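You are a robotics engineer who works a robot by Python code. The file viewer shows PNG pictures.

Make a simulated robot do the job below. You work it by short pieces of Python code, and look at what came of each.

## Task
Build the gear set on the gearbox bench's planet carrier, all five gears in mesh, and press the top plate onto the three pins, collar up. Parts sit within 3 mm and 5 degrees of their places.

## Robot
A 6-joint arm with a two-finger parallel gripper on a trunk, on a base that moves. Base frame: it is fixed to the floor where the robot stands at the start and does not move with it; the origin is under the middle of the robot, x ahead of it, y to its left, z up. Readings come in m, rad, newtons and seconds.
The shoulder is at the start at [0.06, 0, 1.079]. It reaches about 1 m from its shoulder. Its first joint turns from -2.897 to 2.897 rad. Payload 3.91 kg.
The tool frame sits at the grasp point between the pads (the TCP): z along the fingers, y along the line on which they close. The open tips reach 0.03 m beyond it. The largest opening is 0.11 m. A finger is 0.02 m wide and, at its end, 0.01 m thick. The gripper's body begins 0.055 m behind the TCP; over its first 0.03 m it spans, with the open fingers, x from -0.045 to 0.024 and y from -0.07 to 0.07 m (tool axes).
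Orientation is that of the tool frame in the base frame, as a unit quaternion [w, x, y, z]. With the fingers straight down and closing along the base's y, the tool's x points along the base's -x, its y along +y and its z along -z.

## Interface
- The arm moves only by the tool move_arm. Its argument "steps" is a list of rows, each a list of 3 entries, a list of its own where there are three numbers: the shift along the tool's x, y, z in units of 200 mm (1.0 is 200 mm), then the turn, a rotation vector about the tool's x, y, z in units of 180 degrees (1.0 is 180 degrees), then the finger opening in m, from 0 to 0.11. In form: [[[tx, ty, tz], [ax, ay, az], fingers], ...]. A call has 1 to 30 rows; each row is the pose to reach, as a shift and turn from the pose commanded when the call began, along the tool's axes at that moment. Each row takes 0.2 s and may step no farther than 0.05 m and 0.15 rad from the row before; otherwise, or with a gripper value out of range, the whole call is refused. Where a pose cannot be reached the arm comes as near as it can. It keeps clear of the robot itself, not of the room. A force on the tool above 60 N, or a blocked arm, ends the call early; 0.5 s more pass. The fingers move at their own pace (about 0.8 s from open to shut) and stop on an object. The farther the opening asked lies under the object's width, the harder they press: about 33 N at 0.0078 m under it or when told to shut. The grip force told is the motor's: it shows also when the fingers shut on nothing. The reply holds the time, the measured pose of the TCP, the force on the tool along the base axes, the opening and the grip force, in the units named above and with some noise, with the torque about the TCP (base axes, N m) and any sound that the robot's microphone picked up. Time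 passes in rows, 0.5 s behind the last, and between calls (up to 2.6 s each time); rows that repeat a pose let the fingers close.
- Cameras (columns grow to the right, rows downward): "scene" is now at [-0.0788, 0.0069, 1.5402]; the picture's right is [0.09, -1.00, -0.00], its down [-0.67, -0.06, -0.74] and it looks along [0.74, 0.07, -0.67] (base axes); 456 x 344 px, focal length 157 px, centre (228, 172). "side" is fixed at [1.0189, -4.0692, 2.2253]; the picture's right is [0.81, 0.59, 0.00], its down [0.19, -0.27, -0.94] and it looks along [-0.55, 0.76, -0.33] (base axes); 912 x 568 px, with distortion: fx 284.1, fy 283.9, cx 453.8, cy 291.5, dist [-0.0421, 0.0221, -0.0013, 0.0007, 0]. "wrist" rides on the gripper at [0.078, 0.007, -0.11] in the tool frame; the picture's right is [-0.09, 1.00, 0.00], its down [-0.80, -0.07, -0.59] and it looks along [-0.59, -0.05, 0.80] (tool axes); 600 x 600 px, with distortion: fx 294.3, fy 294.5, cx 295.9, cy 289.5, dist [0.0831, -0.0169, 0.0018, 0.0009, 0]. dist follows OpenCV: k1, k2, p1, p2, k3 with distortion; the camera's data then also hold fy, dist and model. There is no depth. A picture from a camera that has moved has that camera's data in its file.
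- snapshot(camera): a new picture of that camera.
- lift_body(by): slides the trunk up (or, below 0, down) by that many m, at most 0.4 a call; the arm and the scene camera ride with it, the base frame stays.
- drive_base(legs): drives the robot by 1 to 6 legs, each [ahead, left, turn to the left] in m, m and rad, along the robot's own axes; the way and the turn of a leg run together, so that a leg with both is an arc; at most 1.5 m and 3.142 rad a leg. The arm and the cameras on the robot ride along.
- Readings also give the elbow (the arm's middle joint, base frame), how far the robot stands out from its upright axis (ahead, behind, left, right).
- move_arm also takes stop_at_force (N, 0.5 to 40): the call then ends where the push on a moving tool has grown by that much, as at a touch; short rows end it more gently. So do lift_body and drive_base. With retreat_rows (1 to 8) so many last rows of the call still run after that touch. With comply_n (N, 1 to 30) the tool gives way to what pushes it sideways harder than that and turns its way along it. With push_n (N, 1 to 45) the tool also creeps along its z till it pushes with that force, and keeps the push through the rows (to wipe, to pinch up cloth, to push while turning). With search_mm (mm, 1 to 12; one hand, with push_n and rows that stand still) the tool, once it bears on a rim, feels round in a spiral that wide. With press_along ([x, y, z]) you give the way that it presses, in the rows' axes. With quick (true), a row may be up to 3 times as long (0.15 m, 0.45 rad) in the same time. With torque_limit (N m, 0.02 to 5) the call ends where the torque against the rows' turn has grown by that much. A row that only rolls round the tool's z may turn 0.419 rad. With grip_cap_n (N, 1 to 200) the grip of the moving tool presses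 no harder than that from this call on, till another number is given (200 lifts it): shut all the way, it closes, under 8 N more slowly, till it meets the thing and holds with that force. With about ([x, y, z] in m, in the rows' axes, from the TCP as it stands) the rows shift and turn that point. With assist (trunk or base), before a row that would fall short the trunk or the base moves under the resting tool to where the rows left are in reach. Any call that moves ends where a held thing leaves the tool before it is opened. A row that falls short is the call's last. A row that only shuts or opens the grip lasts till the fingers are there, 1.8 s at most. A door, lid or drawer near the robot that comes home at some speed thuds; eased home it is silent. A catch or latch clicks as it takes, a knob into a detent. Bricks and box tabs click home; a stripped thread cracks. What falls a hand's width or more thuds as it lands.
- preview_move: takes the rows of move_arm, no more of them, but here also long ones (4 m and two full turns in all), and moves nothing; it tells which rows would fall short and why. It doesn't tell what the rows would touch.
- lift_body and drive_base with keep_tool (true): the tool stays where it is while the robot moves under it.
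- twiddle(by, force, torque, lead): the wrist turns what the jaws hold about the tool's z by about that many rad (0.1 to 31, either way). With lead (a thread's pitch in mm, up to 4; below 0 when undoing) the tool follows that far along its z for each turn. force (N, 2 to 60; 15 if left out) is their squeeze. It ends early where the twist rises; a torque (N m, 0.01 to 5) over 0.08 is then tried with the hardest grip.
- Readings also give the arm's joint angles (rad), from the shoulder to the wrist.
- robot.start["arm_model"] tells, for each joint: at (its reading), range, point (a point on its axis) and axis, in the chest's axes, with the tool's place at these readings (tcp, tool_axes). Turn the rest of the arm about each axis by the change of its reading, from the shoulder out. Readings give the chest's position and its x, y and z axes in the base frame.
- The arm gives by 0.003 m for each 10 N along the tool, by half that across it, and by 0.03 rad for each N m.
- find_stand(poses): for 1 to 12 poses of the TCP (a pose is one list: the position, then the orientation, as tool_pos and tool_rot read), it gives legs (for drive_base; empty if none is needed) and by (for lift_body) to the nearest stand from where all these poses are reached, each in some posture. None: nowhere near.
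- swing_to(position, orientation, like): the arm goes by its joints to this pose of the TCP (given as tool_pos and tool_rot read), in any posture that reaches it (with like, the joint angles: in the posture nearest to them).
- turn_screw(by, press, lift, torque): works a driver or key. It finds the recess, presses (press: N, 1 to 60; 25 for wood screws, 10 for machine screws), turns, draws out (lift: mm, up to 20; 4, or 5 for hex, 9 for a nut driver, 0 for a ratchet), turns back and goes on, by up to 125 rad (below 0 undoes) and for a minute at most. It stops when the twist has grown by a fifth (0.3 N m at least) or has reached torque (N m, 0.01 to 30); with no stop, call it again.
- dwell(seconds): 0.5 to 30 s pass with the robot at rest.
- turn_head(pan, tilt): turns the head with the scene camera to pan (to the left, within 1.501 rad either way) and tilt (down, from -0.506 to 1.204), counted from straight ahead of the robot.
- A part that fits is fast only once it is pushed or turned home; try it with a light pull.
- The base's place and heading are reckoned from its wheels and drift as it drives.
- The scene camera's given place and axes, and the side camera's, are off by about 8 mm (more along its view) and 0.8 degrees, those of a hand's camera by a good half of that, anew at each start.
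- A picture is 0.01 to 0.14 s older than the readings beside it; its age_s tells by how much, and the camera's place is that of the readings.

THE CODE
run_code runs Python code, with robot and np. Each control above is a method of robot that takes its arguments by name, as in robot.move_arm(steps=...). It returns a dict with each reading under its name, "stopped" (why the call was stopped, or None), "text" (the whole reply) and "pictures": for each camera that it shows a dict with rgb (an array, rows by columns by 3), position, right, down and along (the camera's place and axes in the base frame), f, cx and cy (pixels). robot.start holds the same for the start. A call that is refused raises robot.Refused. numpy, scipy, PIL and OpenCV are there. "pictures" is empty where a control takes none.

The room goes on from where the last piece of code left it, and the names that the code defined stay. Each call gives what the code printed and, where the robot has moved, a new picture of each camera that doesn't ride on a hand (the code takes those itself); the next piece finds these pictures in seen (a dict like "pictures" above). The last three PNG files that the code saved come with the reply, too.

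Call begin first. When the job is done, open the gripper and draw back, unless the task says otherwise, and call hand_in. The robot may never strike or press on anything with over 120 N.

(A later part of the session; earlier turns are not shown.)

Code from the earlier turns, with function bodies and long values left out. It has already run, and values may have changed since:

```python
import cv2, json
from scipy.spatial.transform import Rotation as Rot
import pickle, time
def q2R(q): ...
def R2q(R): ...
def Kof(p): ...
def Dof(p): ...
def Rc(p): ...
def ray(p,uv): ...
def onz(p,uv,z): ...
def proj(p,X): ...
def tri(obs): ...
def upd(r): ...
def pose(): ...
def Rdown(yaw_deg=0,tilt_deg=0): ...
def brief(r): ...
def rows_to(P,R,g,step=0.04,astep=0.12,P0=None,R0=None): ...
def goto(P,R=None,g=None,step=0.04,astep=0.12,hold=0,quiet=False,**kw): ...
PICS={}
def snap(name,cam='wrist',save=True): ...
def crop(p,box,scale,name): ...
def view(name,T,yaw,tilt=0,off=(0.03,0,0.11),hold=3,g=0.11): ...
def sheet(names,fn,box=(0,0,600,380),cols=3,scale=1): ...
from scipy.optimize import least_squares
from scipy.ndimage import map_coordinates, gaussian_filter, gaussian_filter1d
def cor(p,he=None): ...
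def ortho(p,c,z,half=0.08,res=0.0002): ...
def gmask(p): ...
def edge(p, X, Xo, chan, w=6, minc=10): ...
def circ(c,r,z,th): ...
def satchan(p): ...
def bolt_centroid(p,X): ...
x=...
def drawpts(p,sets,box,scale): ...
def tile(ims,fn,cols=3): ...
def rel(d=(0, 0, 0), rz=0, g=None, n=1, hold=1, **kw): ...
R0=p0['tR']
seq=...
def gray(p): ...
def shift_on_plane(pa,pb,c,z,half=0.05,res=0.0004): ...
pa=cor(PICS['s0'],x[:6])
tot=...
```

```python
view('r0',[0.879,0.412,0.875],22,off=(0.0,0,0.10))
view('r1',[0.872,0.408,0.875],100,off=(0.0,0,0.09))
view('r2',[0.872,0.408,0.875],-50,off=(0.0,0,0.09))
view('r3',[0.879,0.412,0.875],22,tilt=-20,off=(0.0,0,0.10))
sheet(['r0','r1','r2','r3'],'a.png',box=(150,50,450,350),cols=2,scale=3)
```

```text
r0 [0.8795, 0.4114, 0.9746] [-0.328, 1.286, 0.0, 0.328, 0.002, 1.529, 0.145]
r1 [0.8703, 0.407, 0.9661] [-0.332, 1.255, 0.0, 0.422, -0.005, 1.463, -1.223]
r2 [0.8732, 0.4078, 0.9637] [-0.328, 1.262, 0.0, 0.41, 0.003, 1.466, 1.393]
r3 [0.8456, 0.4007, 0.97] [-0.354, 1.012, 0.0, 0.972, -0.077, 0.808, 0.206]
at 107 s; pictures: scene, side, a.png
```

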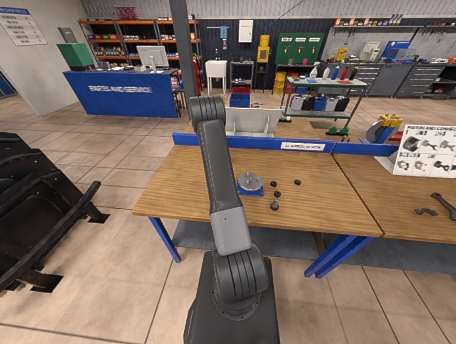

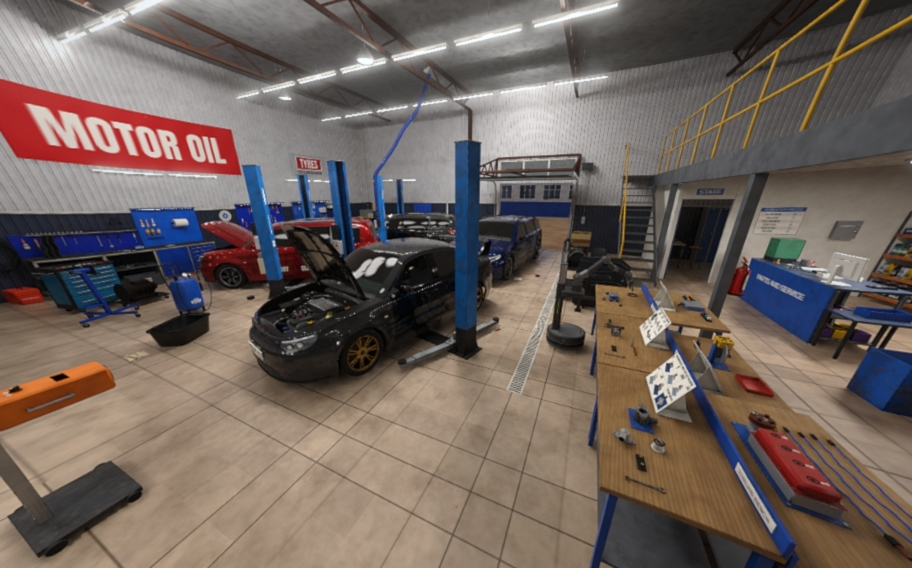

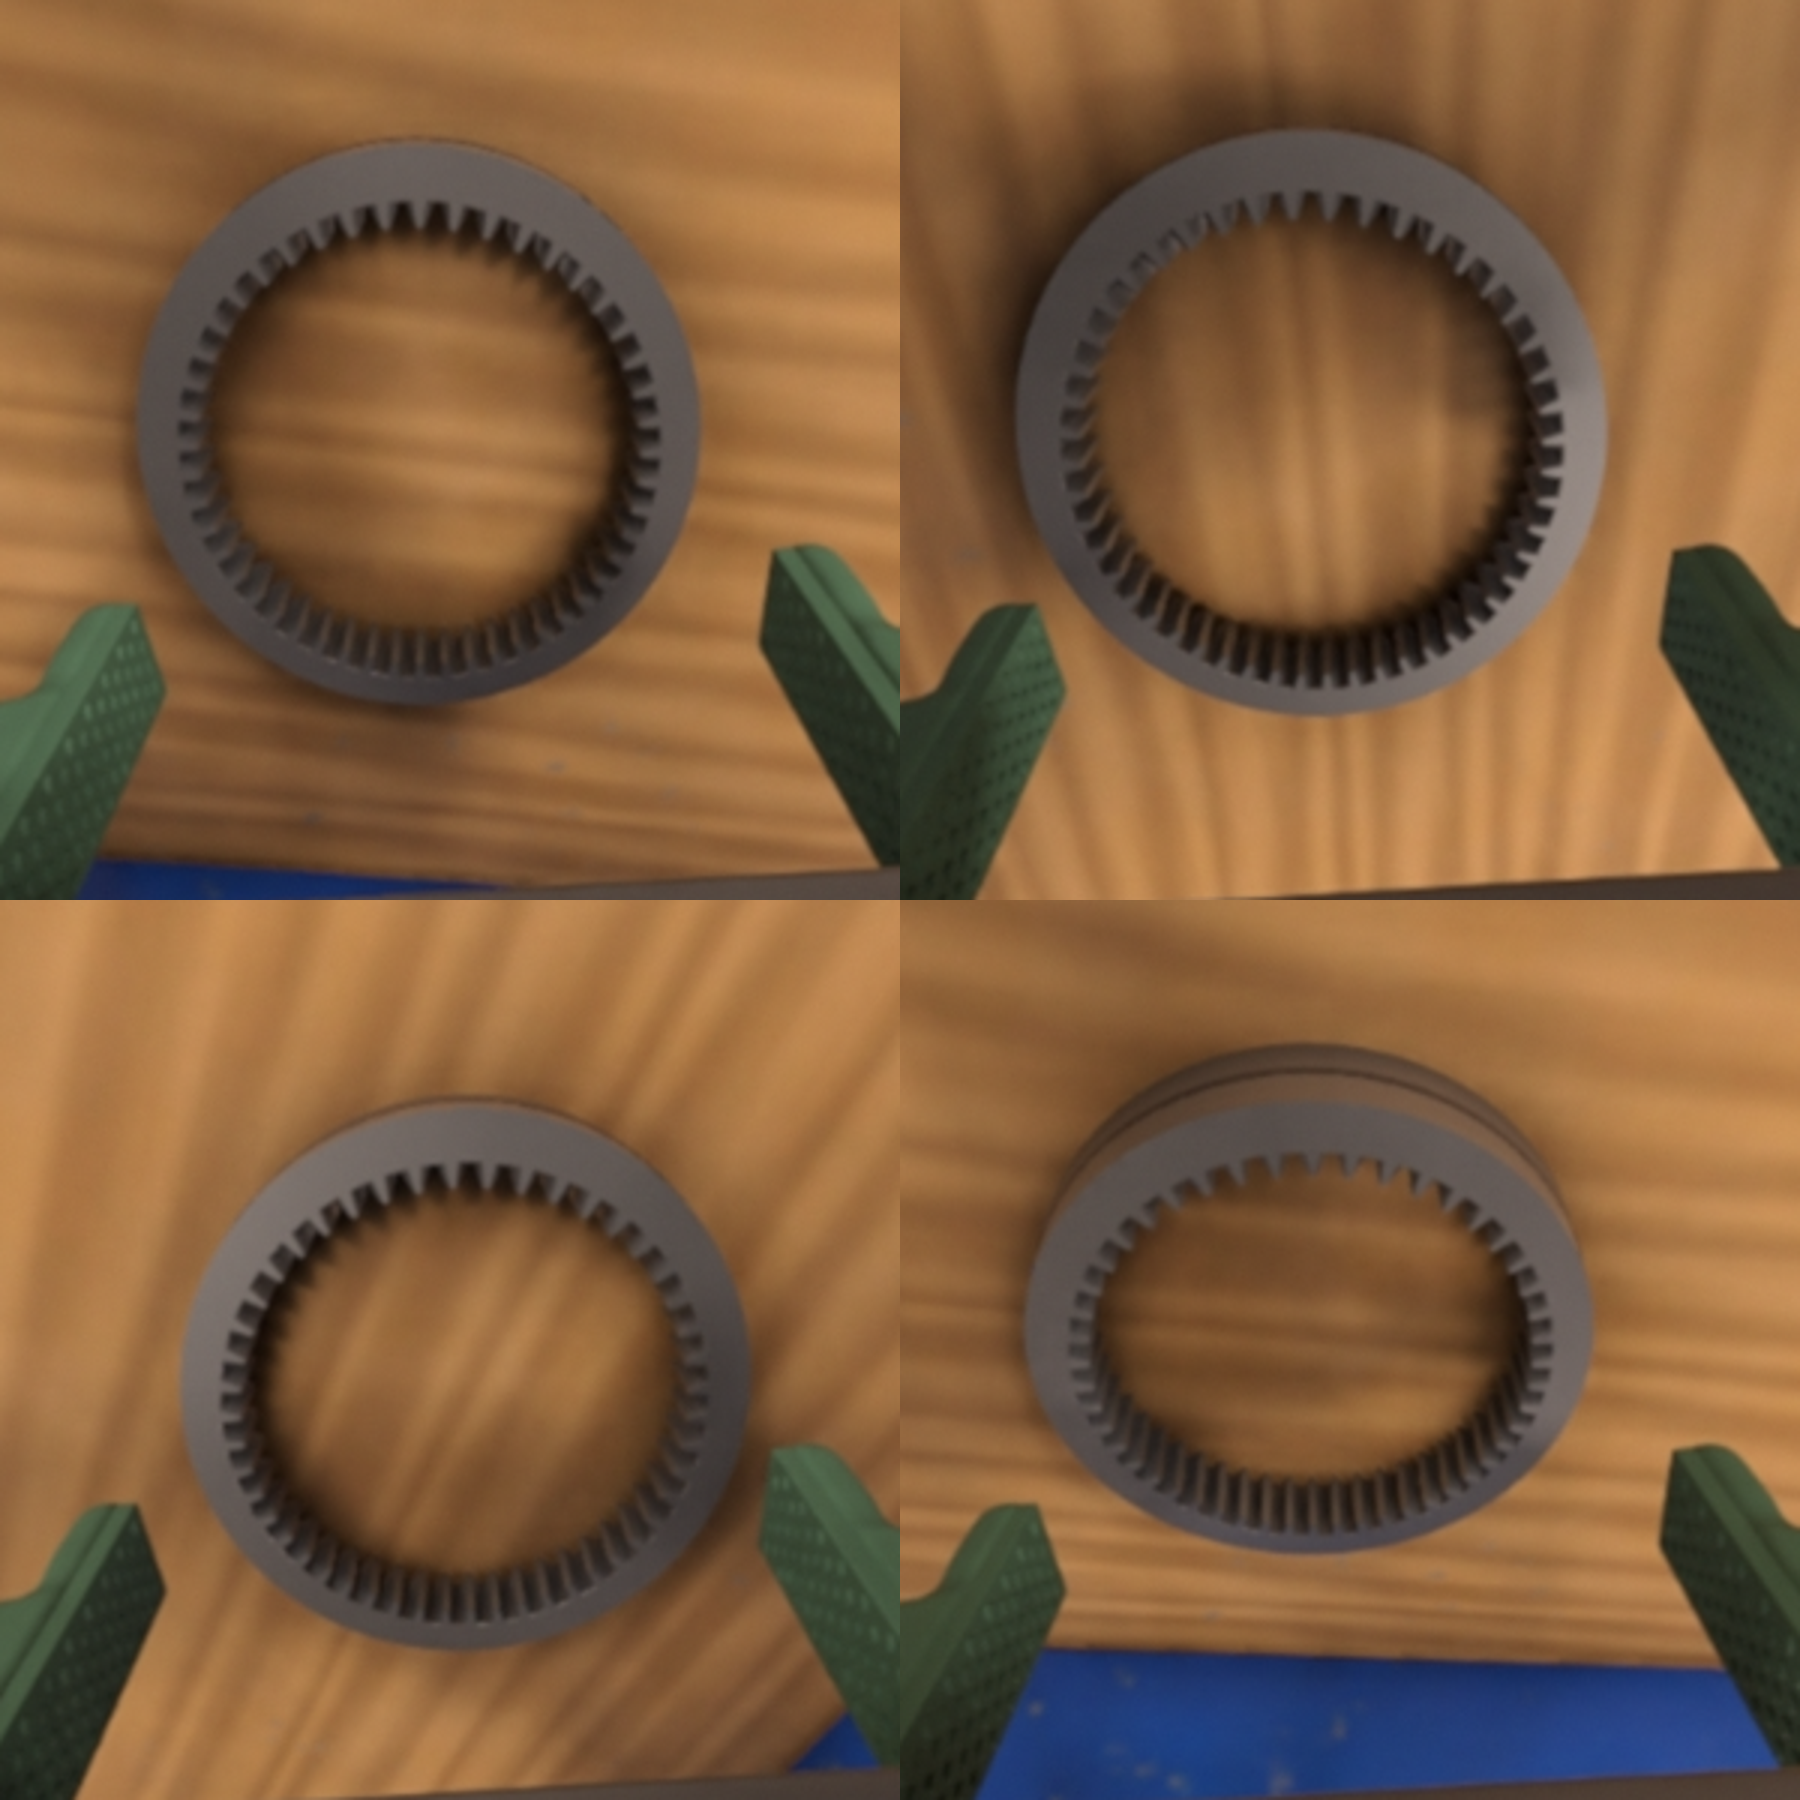

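```python
BAN=['c%d'%i for i in range(11)]+['p0','p1','p2','p3','p4','u0','u1','t0','t1','t2','r0','r1','r2','r3','w2','s4','s6']
def woodmask(p):
    im=gaussian_filter(p['rgb'].astype(float),(1,1,0)); r,g,b=im[...,0],im[...,1],im[...,2]
    m=((r-b)/(r+b+1)>0.2)&(r>95)&(r>g*1.15)
    m=cv2.morphologyEx(m.astype(np.uint8),cv2.MORPH_CLOSE,np.ones((3,3)))
    m[335:]=0
    m=cv2.erode(m,np.ones((13,13)),borderValue=0)
    return m
RES=0.0006; gx=np.arange(0.48,1.0,RES); gy=np.arange(-0.25,0.55,RES)
GX,GY=np.meshgrid(gx,gy,indexing='ij')
def hp_ortho(p,m,z):
    X=np.c_[GX.ravel(),GY.ravel(),np.full(GX.size,z)]
    c=(X-p['position'])@Rc(p); ok=(c[:,2]>0.03)&(np.abs(c[:,0]/c[:,2])<1.1)&(np.abs(c[:,1]/c[:,2])<1.1)&(np.linalg.norm(c,axis=1)<(0.33 if p['position'][2]<1.2 else 0.55))
    uv=np.full((len(X),2),-10,np.float32); uv[ok]=proj(p,X[ok])
    U=uv[:,0].reshape(GX.shape).copy();V=uv[:,1].reshape(GX.shape).copy()
    g=cv2.remap(np.log(gray(p)+5),U,V,cv2.INTER_LINEAR); M=cv2.remap(m,U,V,cv2.INTER_NEAREST).astype(np.float32)
    def bl(s): return cv2.GaussianBlur(g*M,(0,0),s)/(cv2.GaussianBlur(M,(0,0),s)+1e-6)
    h=(bl(2.2)-bl(7))*M
    return h,cv2.erode(M,np.ones((11,11)))
MASK={n:woodmask(PICS[n]) for n in BAN}
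def camv(n,v):
    i=BAN.index(n); p=dict(PICS[n]); d=v[10+6*i:16+6*i]
    p['position']=np.array(p['position'])+d[:3]
    R=Rot.from_rotvec(d[3:]).as_matrix()@Rc(p); p['right'],p['down'],p['along']=R.T
    p=cor(p,v[:6]); p['f']=p['f']*(1+v[7]); p['fy']=p['fy']*(1+v[7]); p['cx']=p['cx']+v[8]*300; p['cy']=p['cy']+v[9]*300
    return p
def matches(v,W=40):
    cams={n:camv(n,v) for n in BAN}; O={n:hp_ortho(cams[n],MASK[n],v[6]) for n in BAN}
    out=[]
    for a in range(len(BAN)):
        ha,ma=O[BAN[a]]; ga=np.gradient(ha)
        for b in range(a+1,len(BAN)):
            hb,mb=O[BAN[b]]; mm=ma*mb
            if mm.sum()<3000: continue
            cov=cv2.blur(mm,(W,W))[W//2::W,W//2::W]; L=[]
            idx=np.argwhere(cov>0.97)
            if len(idx)>25: idx=idx[np.random.choice(len(idx),25,replace=False)]
            for i,j in idx:
                sl=(slice(i*W,i*W+W),slice(j*W,j*W+W)); A=ha[sl]
                if A.shape!=(W,W): continue
                G=np.c_[ga[0][sl].ravel(),ga[1][sl].ravel()]; H=G.T@G; d=np.zeros(2); c0=(j*W+W/2-0.5,i*W+W/2-0.5)
                lam=np.trace(H)*0.01
                for k in range(6):
                    Bp=cv2.getRectSubPix(hb,(W,W),(c0[0]+d[1],c0[1]+d[0])); Bp=Bp*(A.std()/(Bp.std()+1e-9))
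                    e=(A-Bp).ravel(); e=e-e.mean(); d+=np.linalg.solve(H+lam*np.eye(2),G.T@e)
                    if np.abs(d).max()>12: break
                if np.abs(d).max()>12: continue
                cc=np.corrcoef(A.ravel(),Bp.ravel())[0,1]
                if not cc>0.93: continue
                w,E=np.linalg.eigh(H); w=np.maximum(w-0.012*w[1],0)/w[1]
                Xa=np.array([gx[0]+c0[1]*RES,gy[0]+c0[0]*RES,v[6]]); Xb=Xa+np.r_[d*RES,0]
                L.append((Xa,Xb,(E*np.sqrt(w)).T))
            if L:
                out.append((BAN[a],BAN[b],proj(cams[BAN[a]],[l[0] for l in L]),proj(cams[BAN[b]],[l[1] for l in L]),np.array([l[2] for l in L])))
    return out
v=np.zeros(10+6*len(BAN)); v[:6]=x[:6]*0.7; v[6]=0.86
t0=time.time(); MT=matches(v); print(len(MT),sum(len(m[2]) for m in MT),time.time()-t0)
```

```text
223 1566 11.714335441589355
at 107 s; pictures: none, as the robot has not moved
```

```python
from scipy.sparse import lil_matrix
def fastn(p,uv):
    return cv2.undistortPointsIter(np.array(uv,float).reshape(-1,1,2),Kof(p),Dof(p),None,None,(3,20,1e-9)).reshape(-1,2)
def solveBA(v,MT,intr=False,iters=4):
    def res(v):
        cams={n:camv(n,v) for n in BAN}; out=[]
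        for a,b,ua,ub,Wt in MT:
            d=(onz(cams[a],ua,v[6])-onz(cams[b],ub,v[6])).reshape(-1,3)[:,:2]
            out.append(np.einsum('nij,nj->ni',Wt,d).ravel()/0.0004)
        pv=v[10:].reshape(-1,6)
        return np.concatenate(out+[(pv[:,:3]/0.0007).ravel(),(pv[:,3:]/0.001).ravel(),v[:3]/0.005,v[3:6]/0.008,v[7:10]/(0.01 if intr else 1e-6)])
    nm=sum(2*len(m[2]) for m in MT)
    for it in range(iters):
        r0=res(v); J=np.zeros((len(r0),len(v)))
        for k in range(10):
            dv=v.copy(); dv[k]+=1e-6; J[:,k]=(res(dv)-r0)/1e-6
        # per view jacobians
        cams={n:camv(n,v) for n in BAN}; pert={}
        for i,n in enumerate(BAN):
            for k in range(6):
                dv=v.copy(); dv[10+6*i+k]+=1e-6; pert[n,k]=camv(n,dv)
        o=0
        for a,b,ua,ub,Wt in MT:
            m=2*len(ua)
            for n,u,sg in ((a,ua,1),(b,ub,-1)):
                X0=onz(cams[n],u,v[6])
                for k in range(6):
                    d=sg*(onz(pert[n,k],u,v[6])-X0).reshape(-1,3)[:,:2]/1e-6
                    J[o:o+m,10+6*BAN.index(n)+k]=np.einsum('nij,nj->ni',Wt,d).ravel()/0.0004
            o+=m
        N=len(BAN)
        for i in range(N):
            for k in range(3):
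                J[nm+3*i+k,10+6*i+k]=1/0.0007; J[nm+3*N+3*i+k,13+6*i+k]=1/0.001
        dv=np.zeros(len(v))
        for k in range(8):
            rr=r0+J@dv; w=np.ones(len(r0)); w[:nm]=1/(1+(rr[:nm]/(1.0 if k>2 or it else 4))**2)
            A=J.T@(J*w[:,None]); dv=-np.linalg.solve(A,J.T@(w*r0))
        v=v+dv
    r0=res(v); pv=v[10:].reshape(-1,6)
    print('he',v[:10].round(5),'\nsd',np.sqrt(np.diag(np.linalg.inv(A)))[:10].round(5),'\nmed res mm',np.median(np.abs(r0[:nm][1::2]))*0.4,'pose sd',pv.std(0).round(5))
    return v
t0=time.time()
v=solveBA(v,MT,iters=2); MT=matches(v); print(sum(len(m[2]) for m in MT)); v=solveBA(v,MT,iters=2); v2=solveBA(v,MT,intr=True,iters=2); print(time.time()-t0)
```

```text
he [-0.0012 -0.0033 -0.0037 -0.006  -0.006   0.0029  0.8609  0.     -0.     -0.    ] 
sd [0.0002 0.0007 0.0009 0.0006 0.0007 0.0008 0.0011 0.     0.     0.    ] 
med res mm 0.04745720683705295 pose sd [0.0006 0.0004 0.0006 0.0004 0.0004 0.0007]
1510
he [-0.0013 -0.0034 -0.0039 -0.006  -0.0056  0.0025  0.8607  0.     -0.     -0.    ] 
sd [0.0002 0.0007 0.0009 0.0006 0.0007 0.0008 0.0011 0.     0.     0.    ] 
med res mm 0.047617570506532814 pose sd [0.0006 0.0004 0.0006 0.0004 0.0003 0.0007]
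he [-0.0016 -0.0039 -0.004  -0.0061 -0.0058  0.0026  0.8605  0.0018 -0.0014 -0.0011] 
sd [0.0003 0.0008 0.0011 0.0018 0.0007 0.0008 0.0012 0.0024 0.0007 0.0018] 
med res mm 0.04549658603343876 pose sd [0.0006 0.0004 0.0006 0.0003 0.0003 0.0006]
24.29563331604004
at 107 s; pictures: none, as the robot has not moved
```

```python
HE=v[:6].copy(); ZT=v[6]
CAM={n:camv(n,v) for n in BAN}
cn=['c%d'%i for i in range(11)]+['s4','s6']
# disc rim fit with fixed cameras
d=np.array([0.6782,0.1304,0.917,0.067])
for it in range(3):
    obs=[]
    for n in cn+['p0','p2']:
        p=CAM[n]; th=np.radians(np.arange(0,360,3.))
        X=circ(d,d[3],d[2],th); Xo=circ(d,d[3]+0.001,d[2],th)
        far=((p['position'][:2]-X[:,:2])*np.c_[np.cos(th),np.sin(th)]).sum(1)<-0.02
        im=gaussian_filter(p['rgb'].astype(float),(0.5,0.5,0)); ch=-im[...,2]
        u,ok=edge(p,X,Xo,ch,w=5,minc=5)
        gm=gmask(p); ui=np.clip(u.round().astype(int),0,599)
        uo=np.clip(proj(p,circ(d,d[3]+0.006,d[2],th)).round().astype(int),0,599); c=im[uo[:,1],uo[:,0]]
        ok&=far&~gm[ui[:,1],ui[:,0]]&(c[:,0]>1.5*c[:,2])
        obs.append((n,u[ok]))
    rs=lambda d:[(np.linalg.norm(onz(CAM[n],u,d[2])[:,:2]-d[:2],axis=1)-d[3])*1000 for n,u in obs]
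    f=least_squares(lambda d:np.concatenate(rs(d)),d,loss='soft_l1',f_scale=0.2,x_scale=0.001); d=f.x
print(d,[(n,e.mean().round(2),e.std().round(2)) for (n,u),e in zip(obs,rs(d))])
DISC=d.copy()
ims=[]
for z in (0.940,0.944,0.948,0.952,0.956,0.960):
    a=np.mean([ortho(CAM[n],d,z,0.045,0.00015).astype(float) for n in cn],0)
    a=np.clip((a-100)*2.6,0,255).astype(np.uint8); cv2.putText(a,str(z),(5,20),0,0.7,(255,0,0)); ims.append(a)
tile(ims,'a.png')
```

```text
[0.6787 0.1303 0.9197 0.0674] [('c0', np.float64(0.03), np.float64(0.47)), ('c1', np.float64(-0.08), np.float64(0.37)), ('c2', np.float64(-0.14), np.float64(0.43)), ('c3', np.float64(-0.14), np.float64(0.43)), ('c4', np.float64(0.09), np.float64(0.75)), ('c5', np.float64(0.21), np.float64(0.52)), ('c6', np.float64(-0.23), np.float64(0.28)), ('c7', np.float64(-0.2), np.float64(0.28)), ('c8', np.float64(0.34), np.float64(1.13)), ('c9', np.float64(-0.04), np.float64(0.72)), ('c10', np.float64(0.28), np.float64(0.9)), ('s4', np.float64(0.4), np.float64(0.45)), ('s6', np.float64(0.21), np.float64(1.02)), ('p0', np.float64(0.22), np.float64(1.31)), ('p2', np.float64(-0.63), np.float64(0.56))]
at 107 s; pictures: a.png
```

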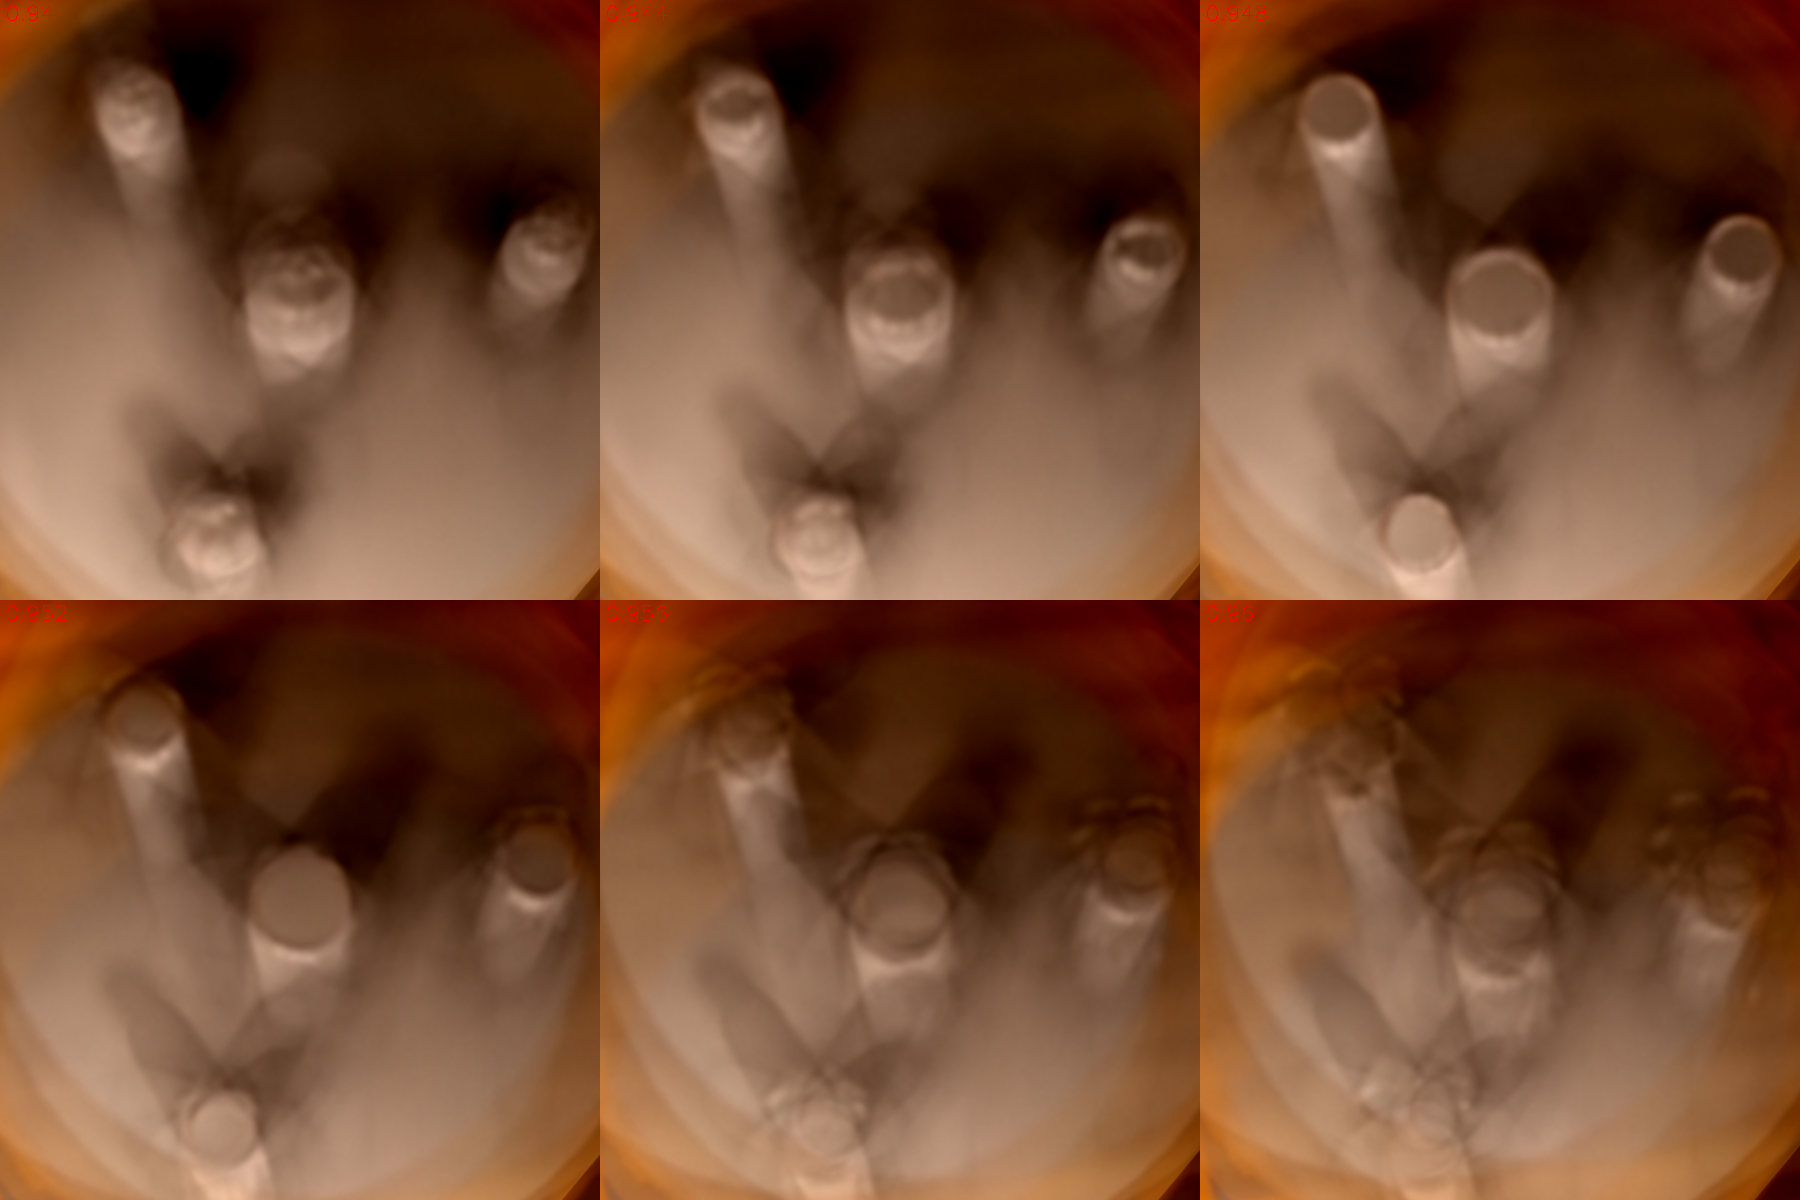

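```python
def stack(ns,c,z,half,res,lo=0,gain=1.0,cams=None,txt=True):
    cams=cams or CAM
    a=np.mean([ortho(cams[n],c,z,half,res).astype(float) for n in ns],0)
    a=np.ascontiguousarray(np.clip((a-lo)*gain,0,255).astype(np.uint8))
    if txt: cv2.putText(a,'%.4f'%z,(5,20),0,0.6,(255,255,0),1)
    return a
def px2w(c,half,res,col,row):
    n=int(round(2*half/res)); return np.array([c[0]-(row-n/2+0.5)*res,c[1]-(col-n/2+0.5)*res])
cs=['c0','c1','c2','c3','c5','c6','c7','c9','c10']
pins0=[px2w(DISC,0.045,0.00015,*q) for q in ((300,298),(139,109),(541,251),(221,534))]
print(pins0)
ims=[]
for c in pins0:
    for z in (0.947,0.948,0.949,0.950,0.951,0.952):
        a=stack(cs,c,z,0.012,0.00008,100,2.6); cv2.circle(a,(150,150),2,(255,0,0),-1); cv2.circle(a,(150,150),100 if c is pins0[0] else 75,(0,255,0),1); ims.append(a)
tile(ims,'a.png',6)
ims=[]
for c,ns in (((0.672,-0.021),['p0','p1','p2','u0','u1','c0','c9','c10','c4','c3']),((0.742,0.004),['p0','p1','p2','p3','u0','c9','c10','c0'])):
    for z in (0.872,0.875,0.878,0.881):
        ims.append(stack(ns,c,z,0.025,0.000125,0,2))
tile(ims,'b.png',4)
```

```text
[array([0.6789, 0.1302]), array([0.7072, 0.1543]), array([0.6859, 0.094 ]), array([0.6435, 0.142 ])]
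at 107 s; pictures: a.png, b.png
```

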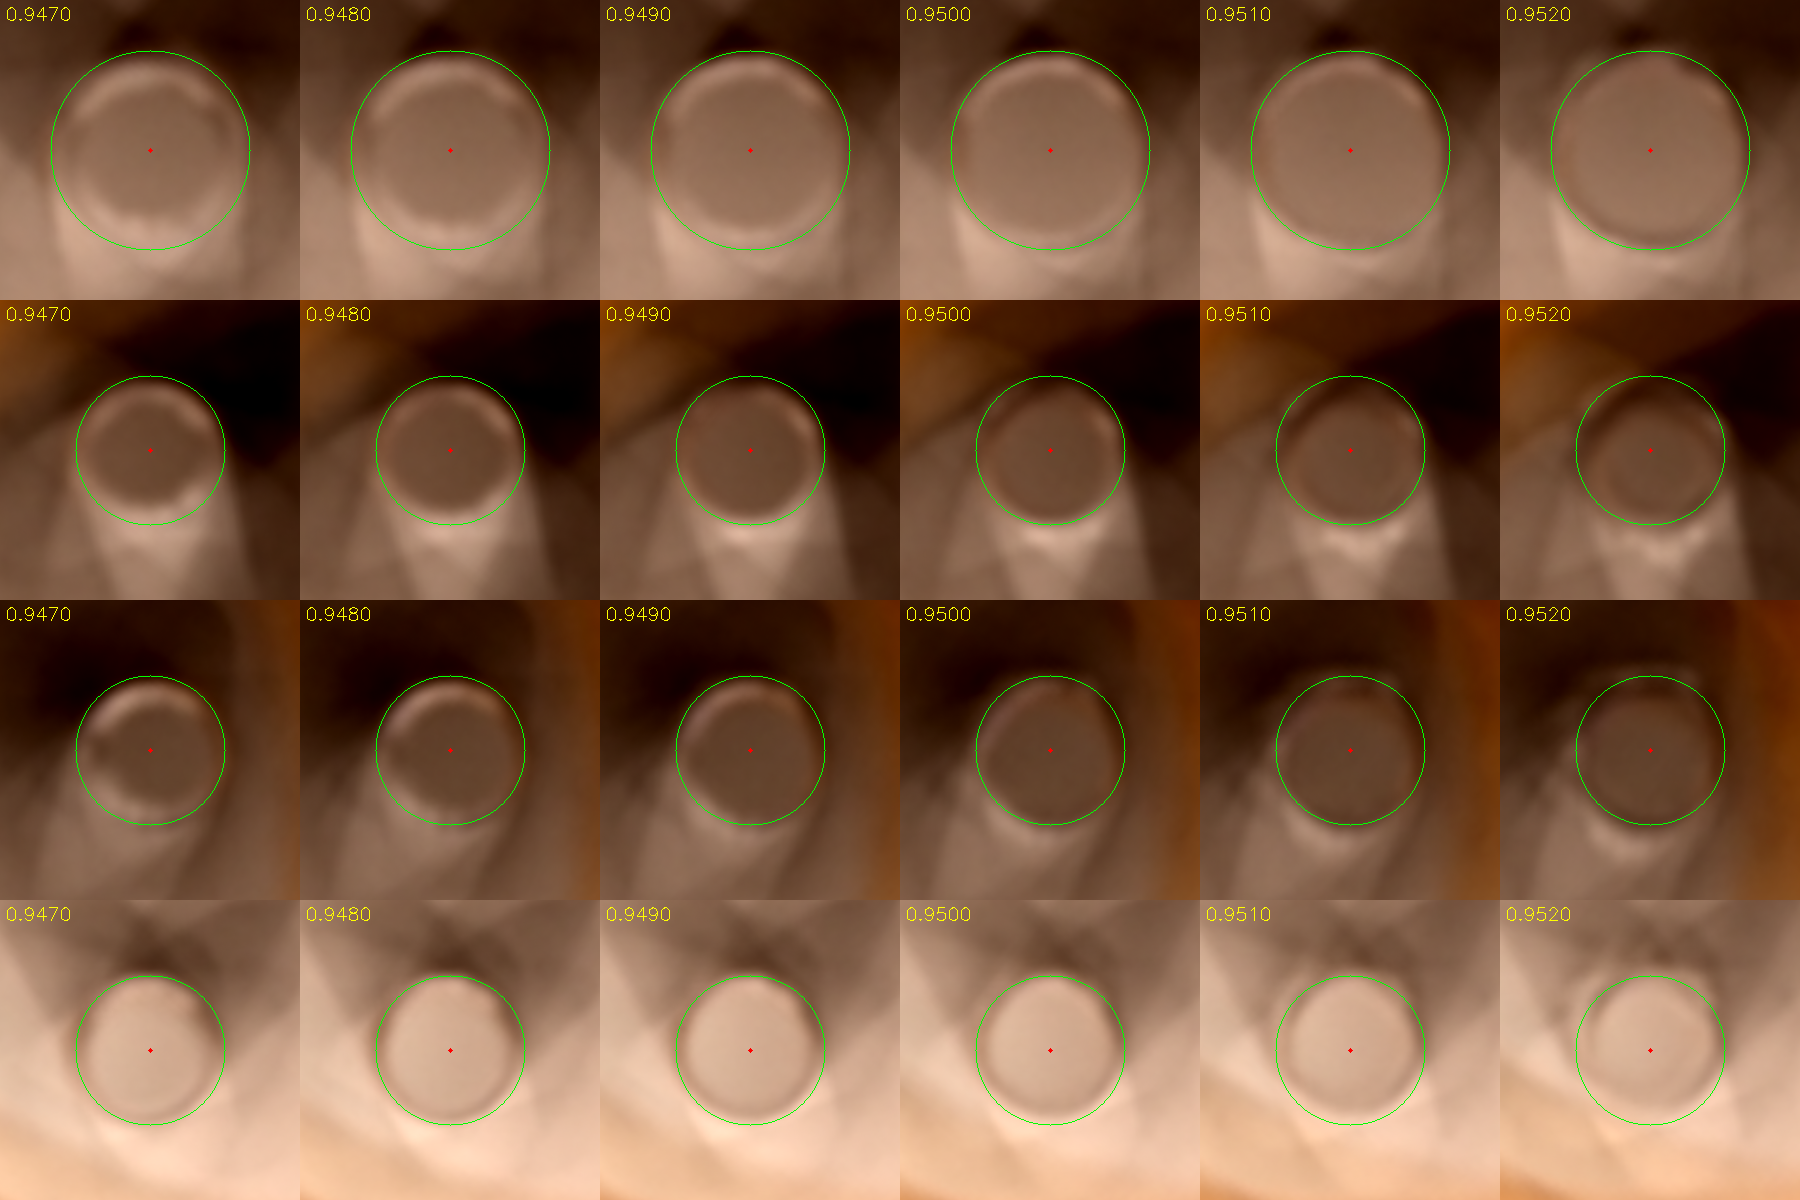

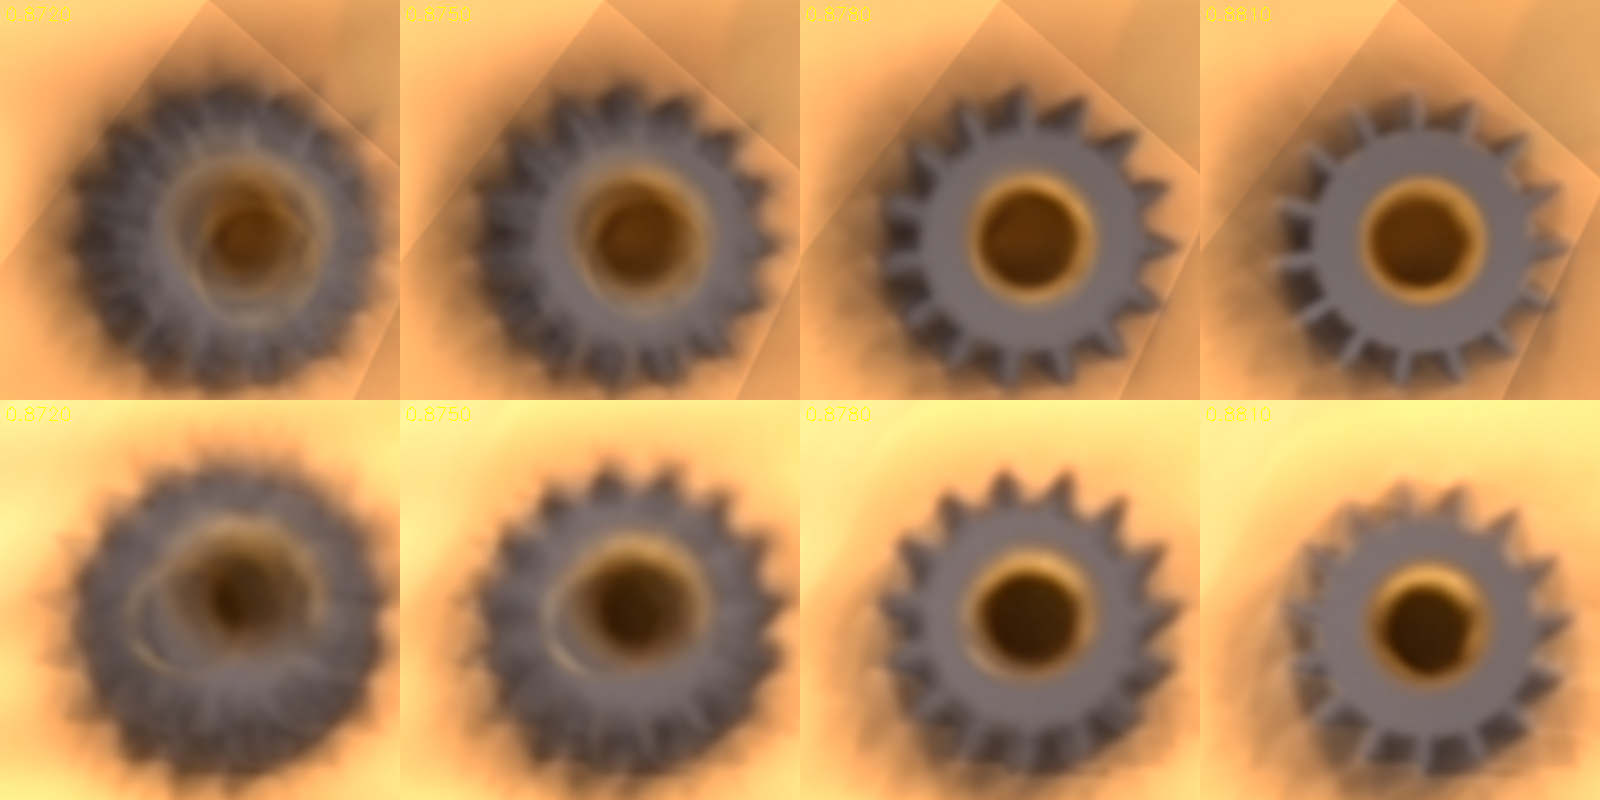

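```python
ims=[]
for z in (0.878,0.881,0.884,0.887): ims.append(stack(['p0','p1','u0','u1','c5','c3'],(0.581,-0.016),z,0.028,0.000125,0,1.7))
for z in (0.910,0.915,0.920,0.925): ims.append(stack(['p0','p1','u0','u1','c5','c3'],(0.581,-0.016),z,0.028,0.000125,0,1.3))
tile(ims,'a.png',4)
ims=[]
for z in (0.878,0.881,0.884,0.887): ims.append(stack(['r0','r1','r2','r3'],(0.875,0.41),z,0.072,0.00018,0,1.7))
tile(ims,'b.png',2)
ims=[]
for z in (0.865,0.868,0.871,0.882,0.886,0.890): ims.append(stack(['t0','t1','t2','c9','c1','c7'],(0.583,0.286),z,0.054,0.00018,0,1.7))
tile(ims,'c.png',3)
```

```text
at 107 s; pictures: a.png, b.png, c.png
```

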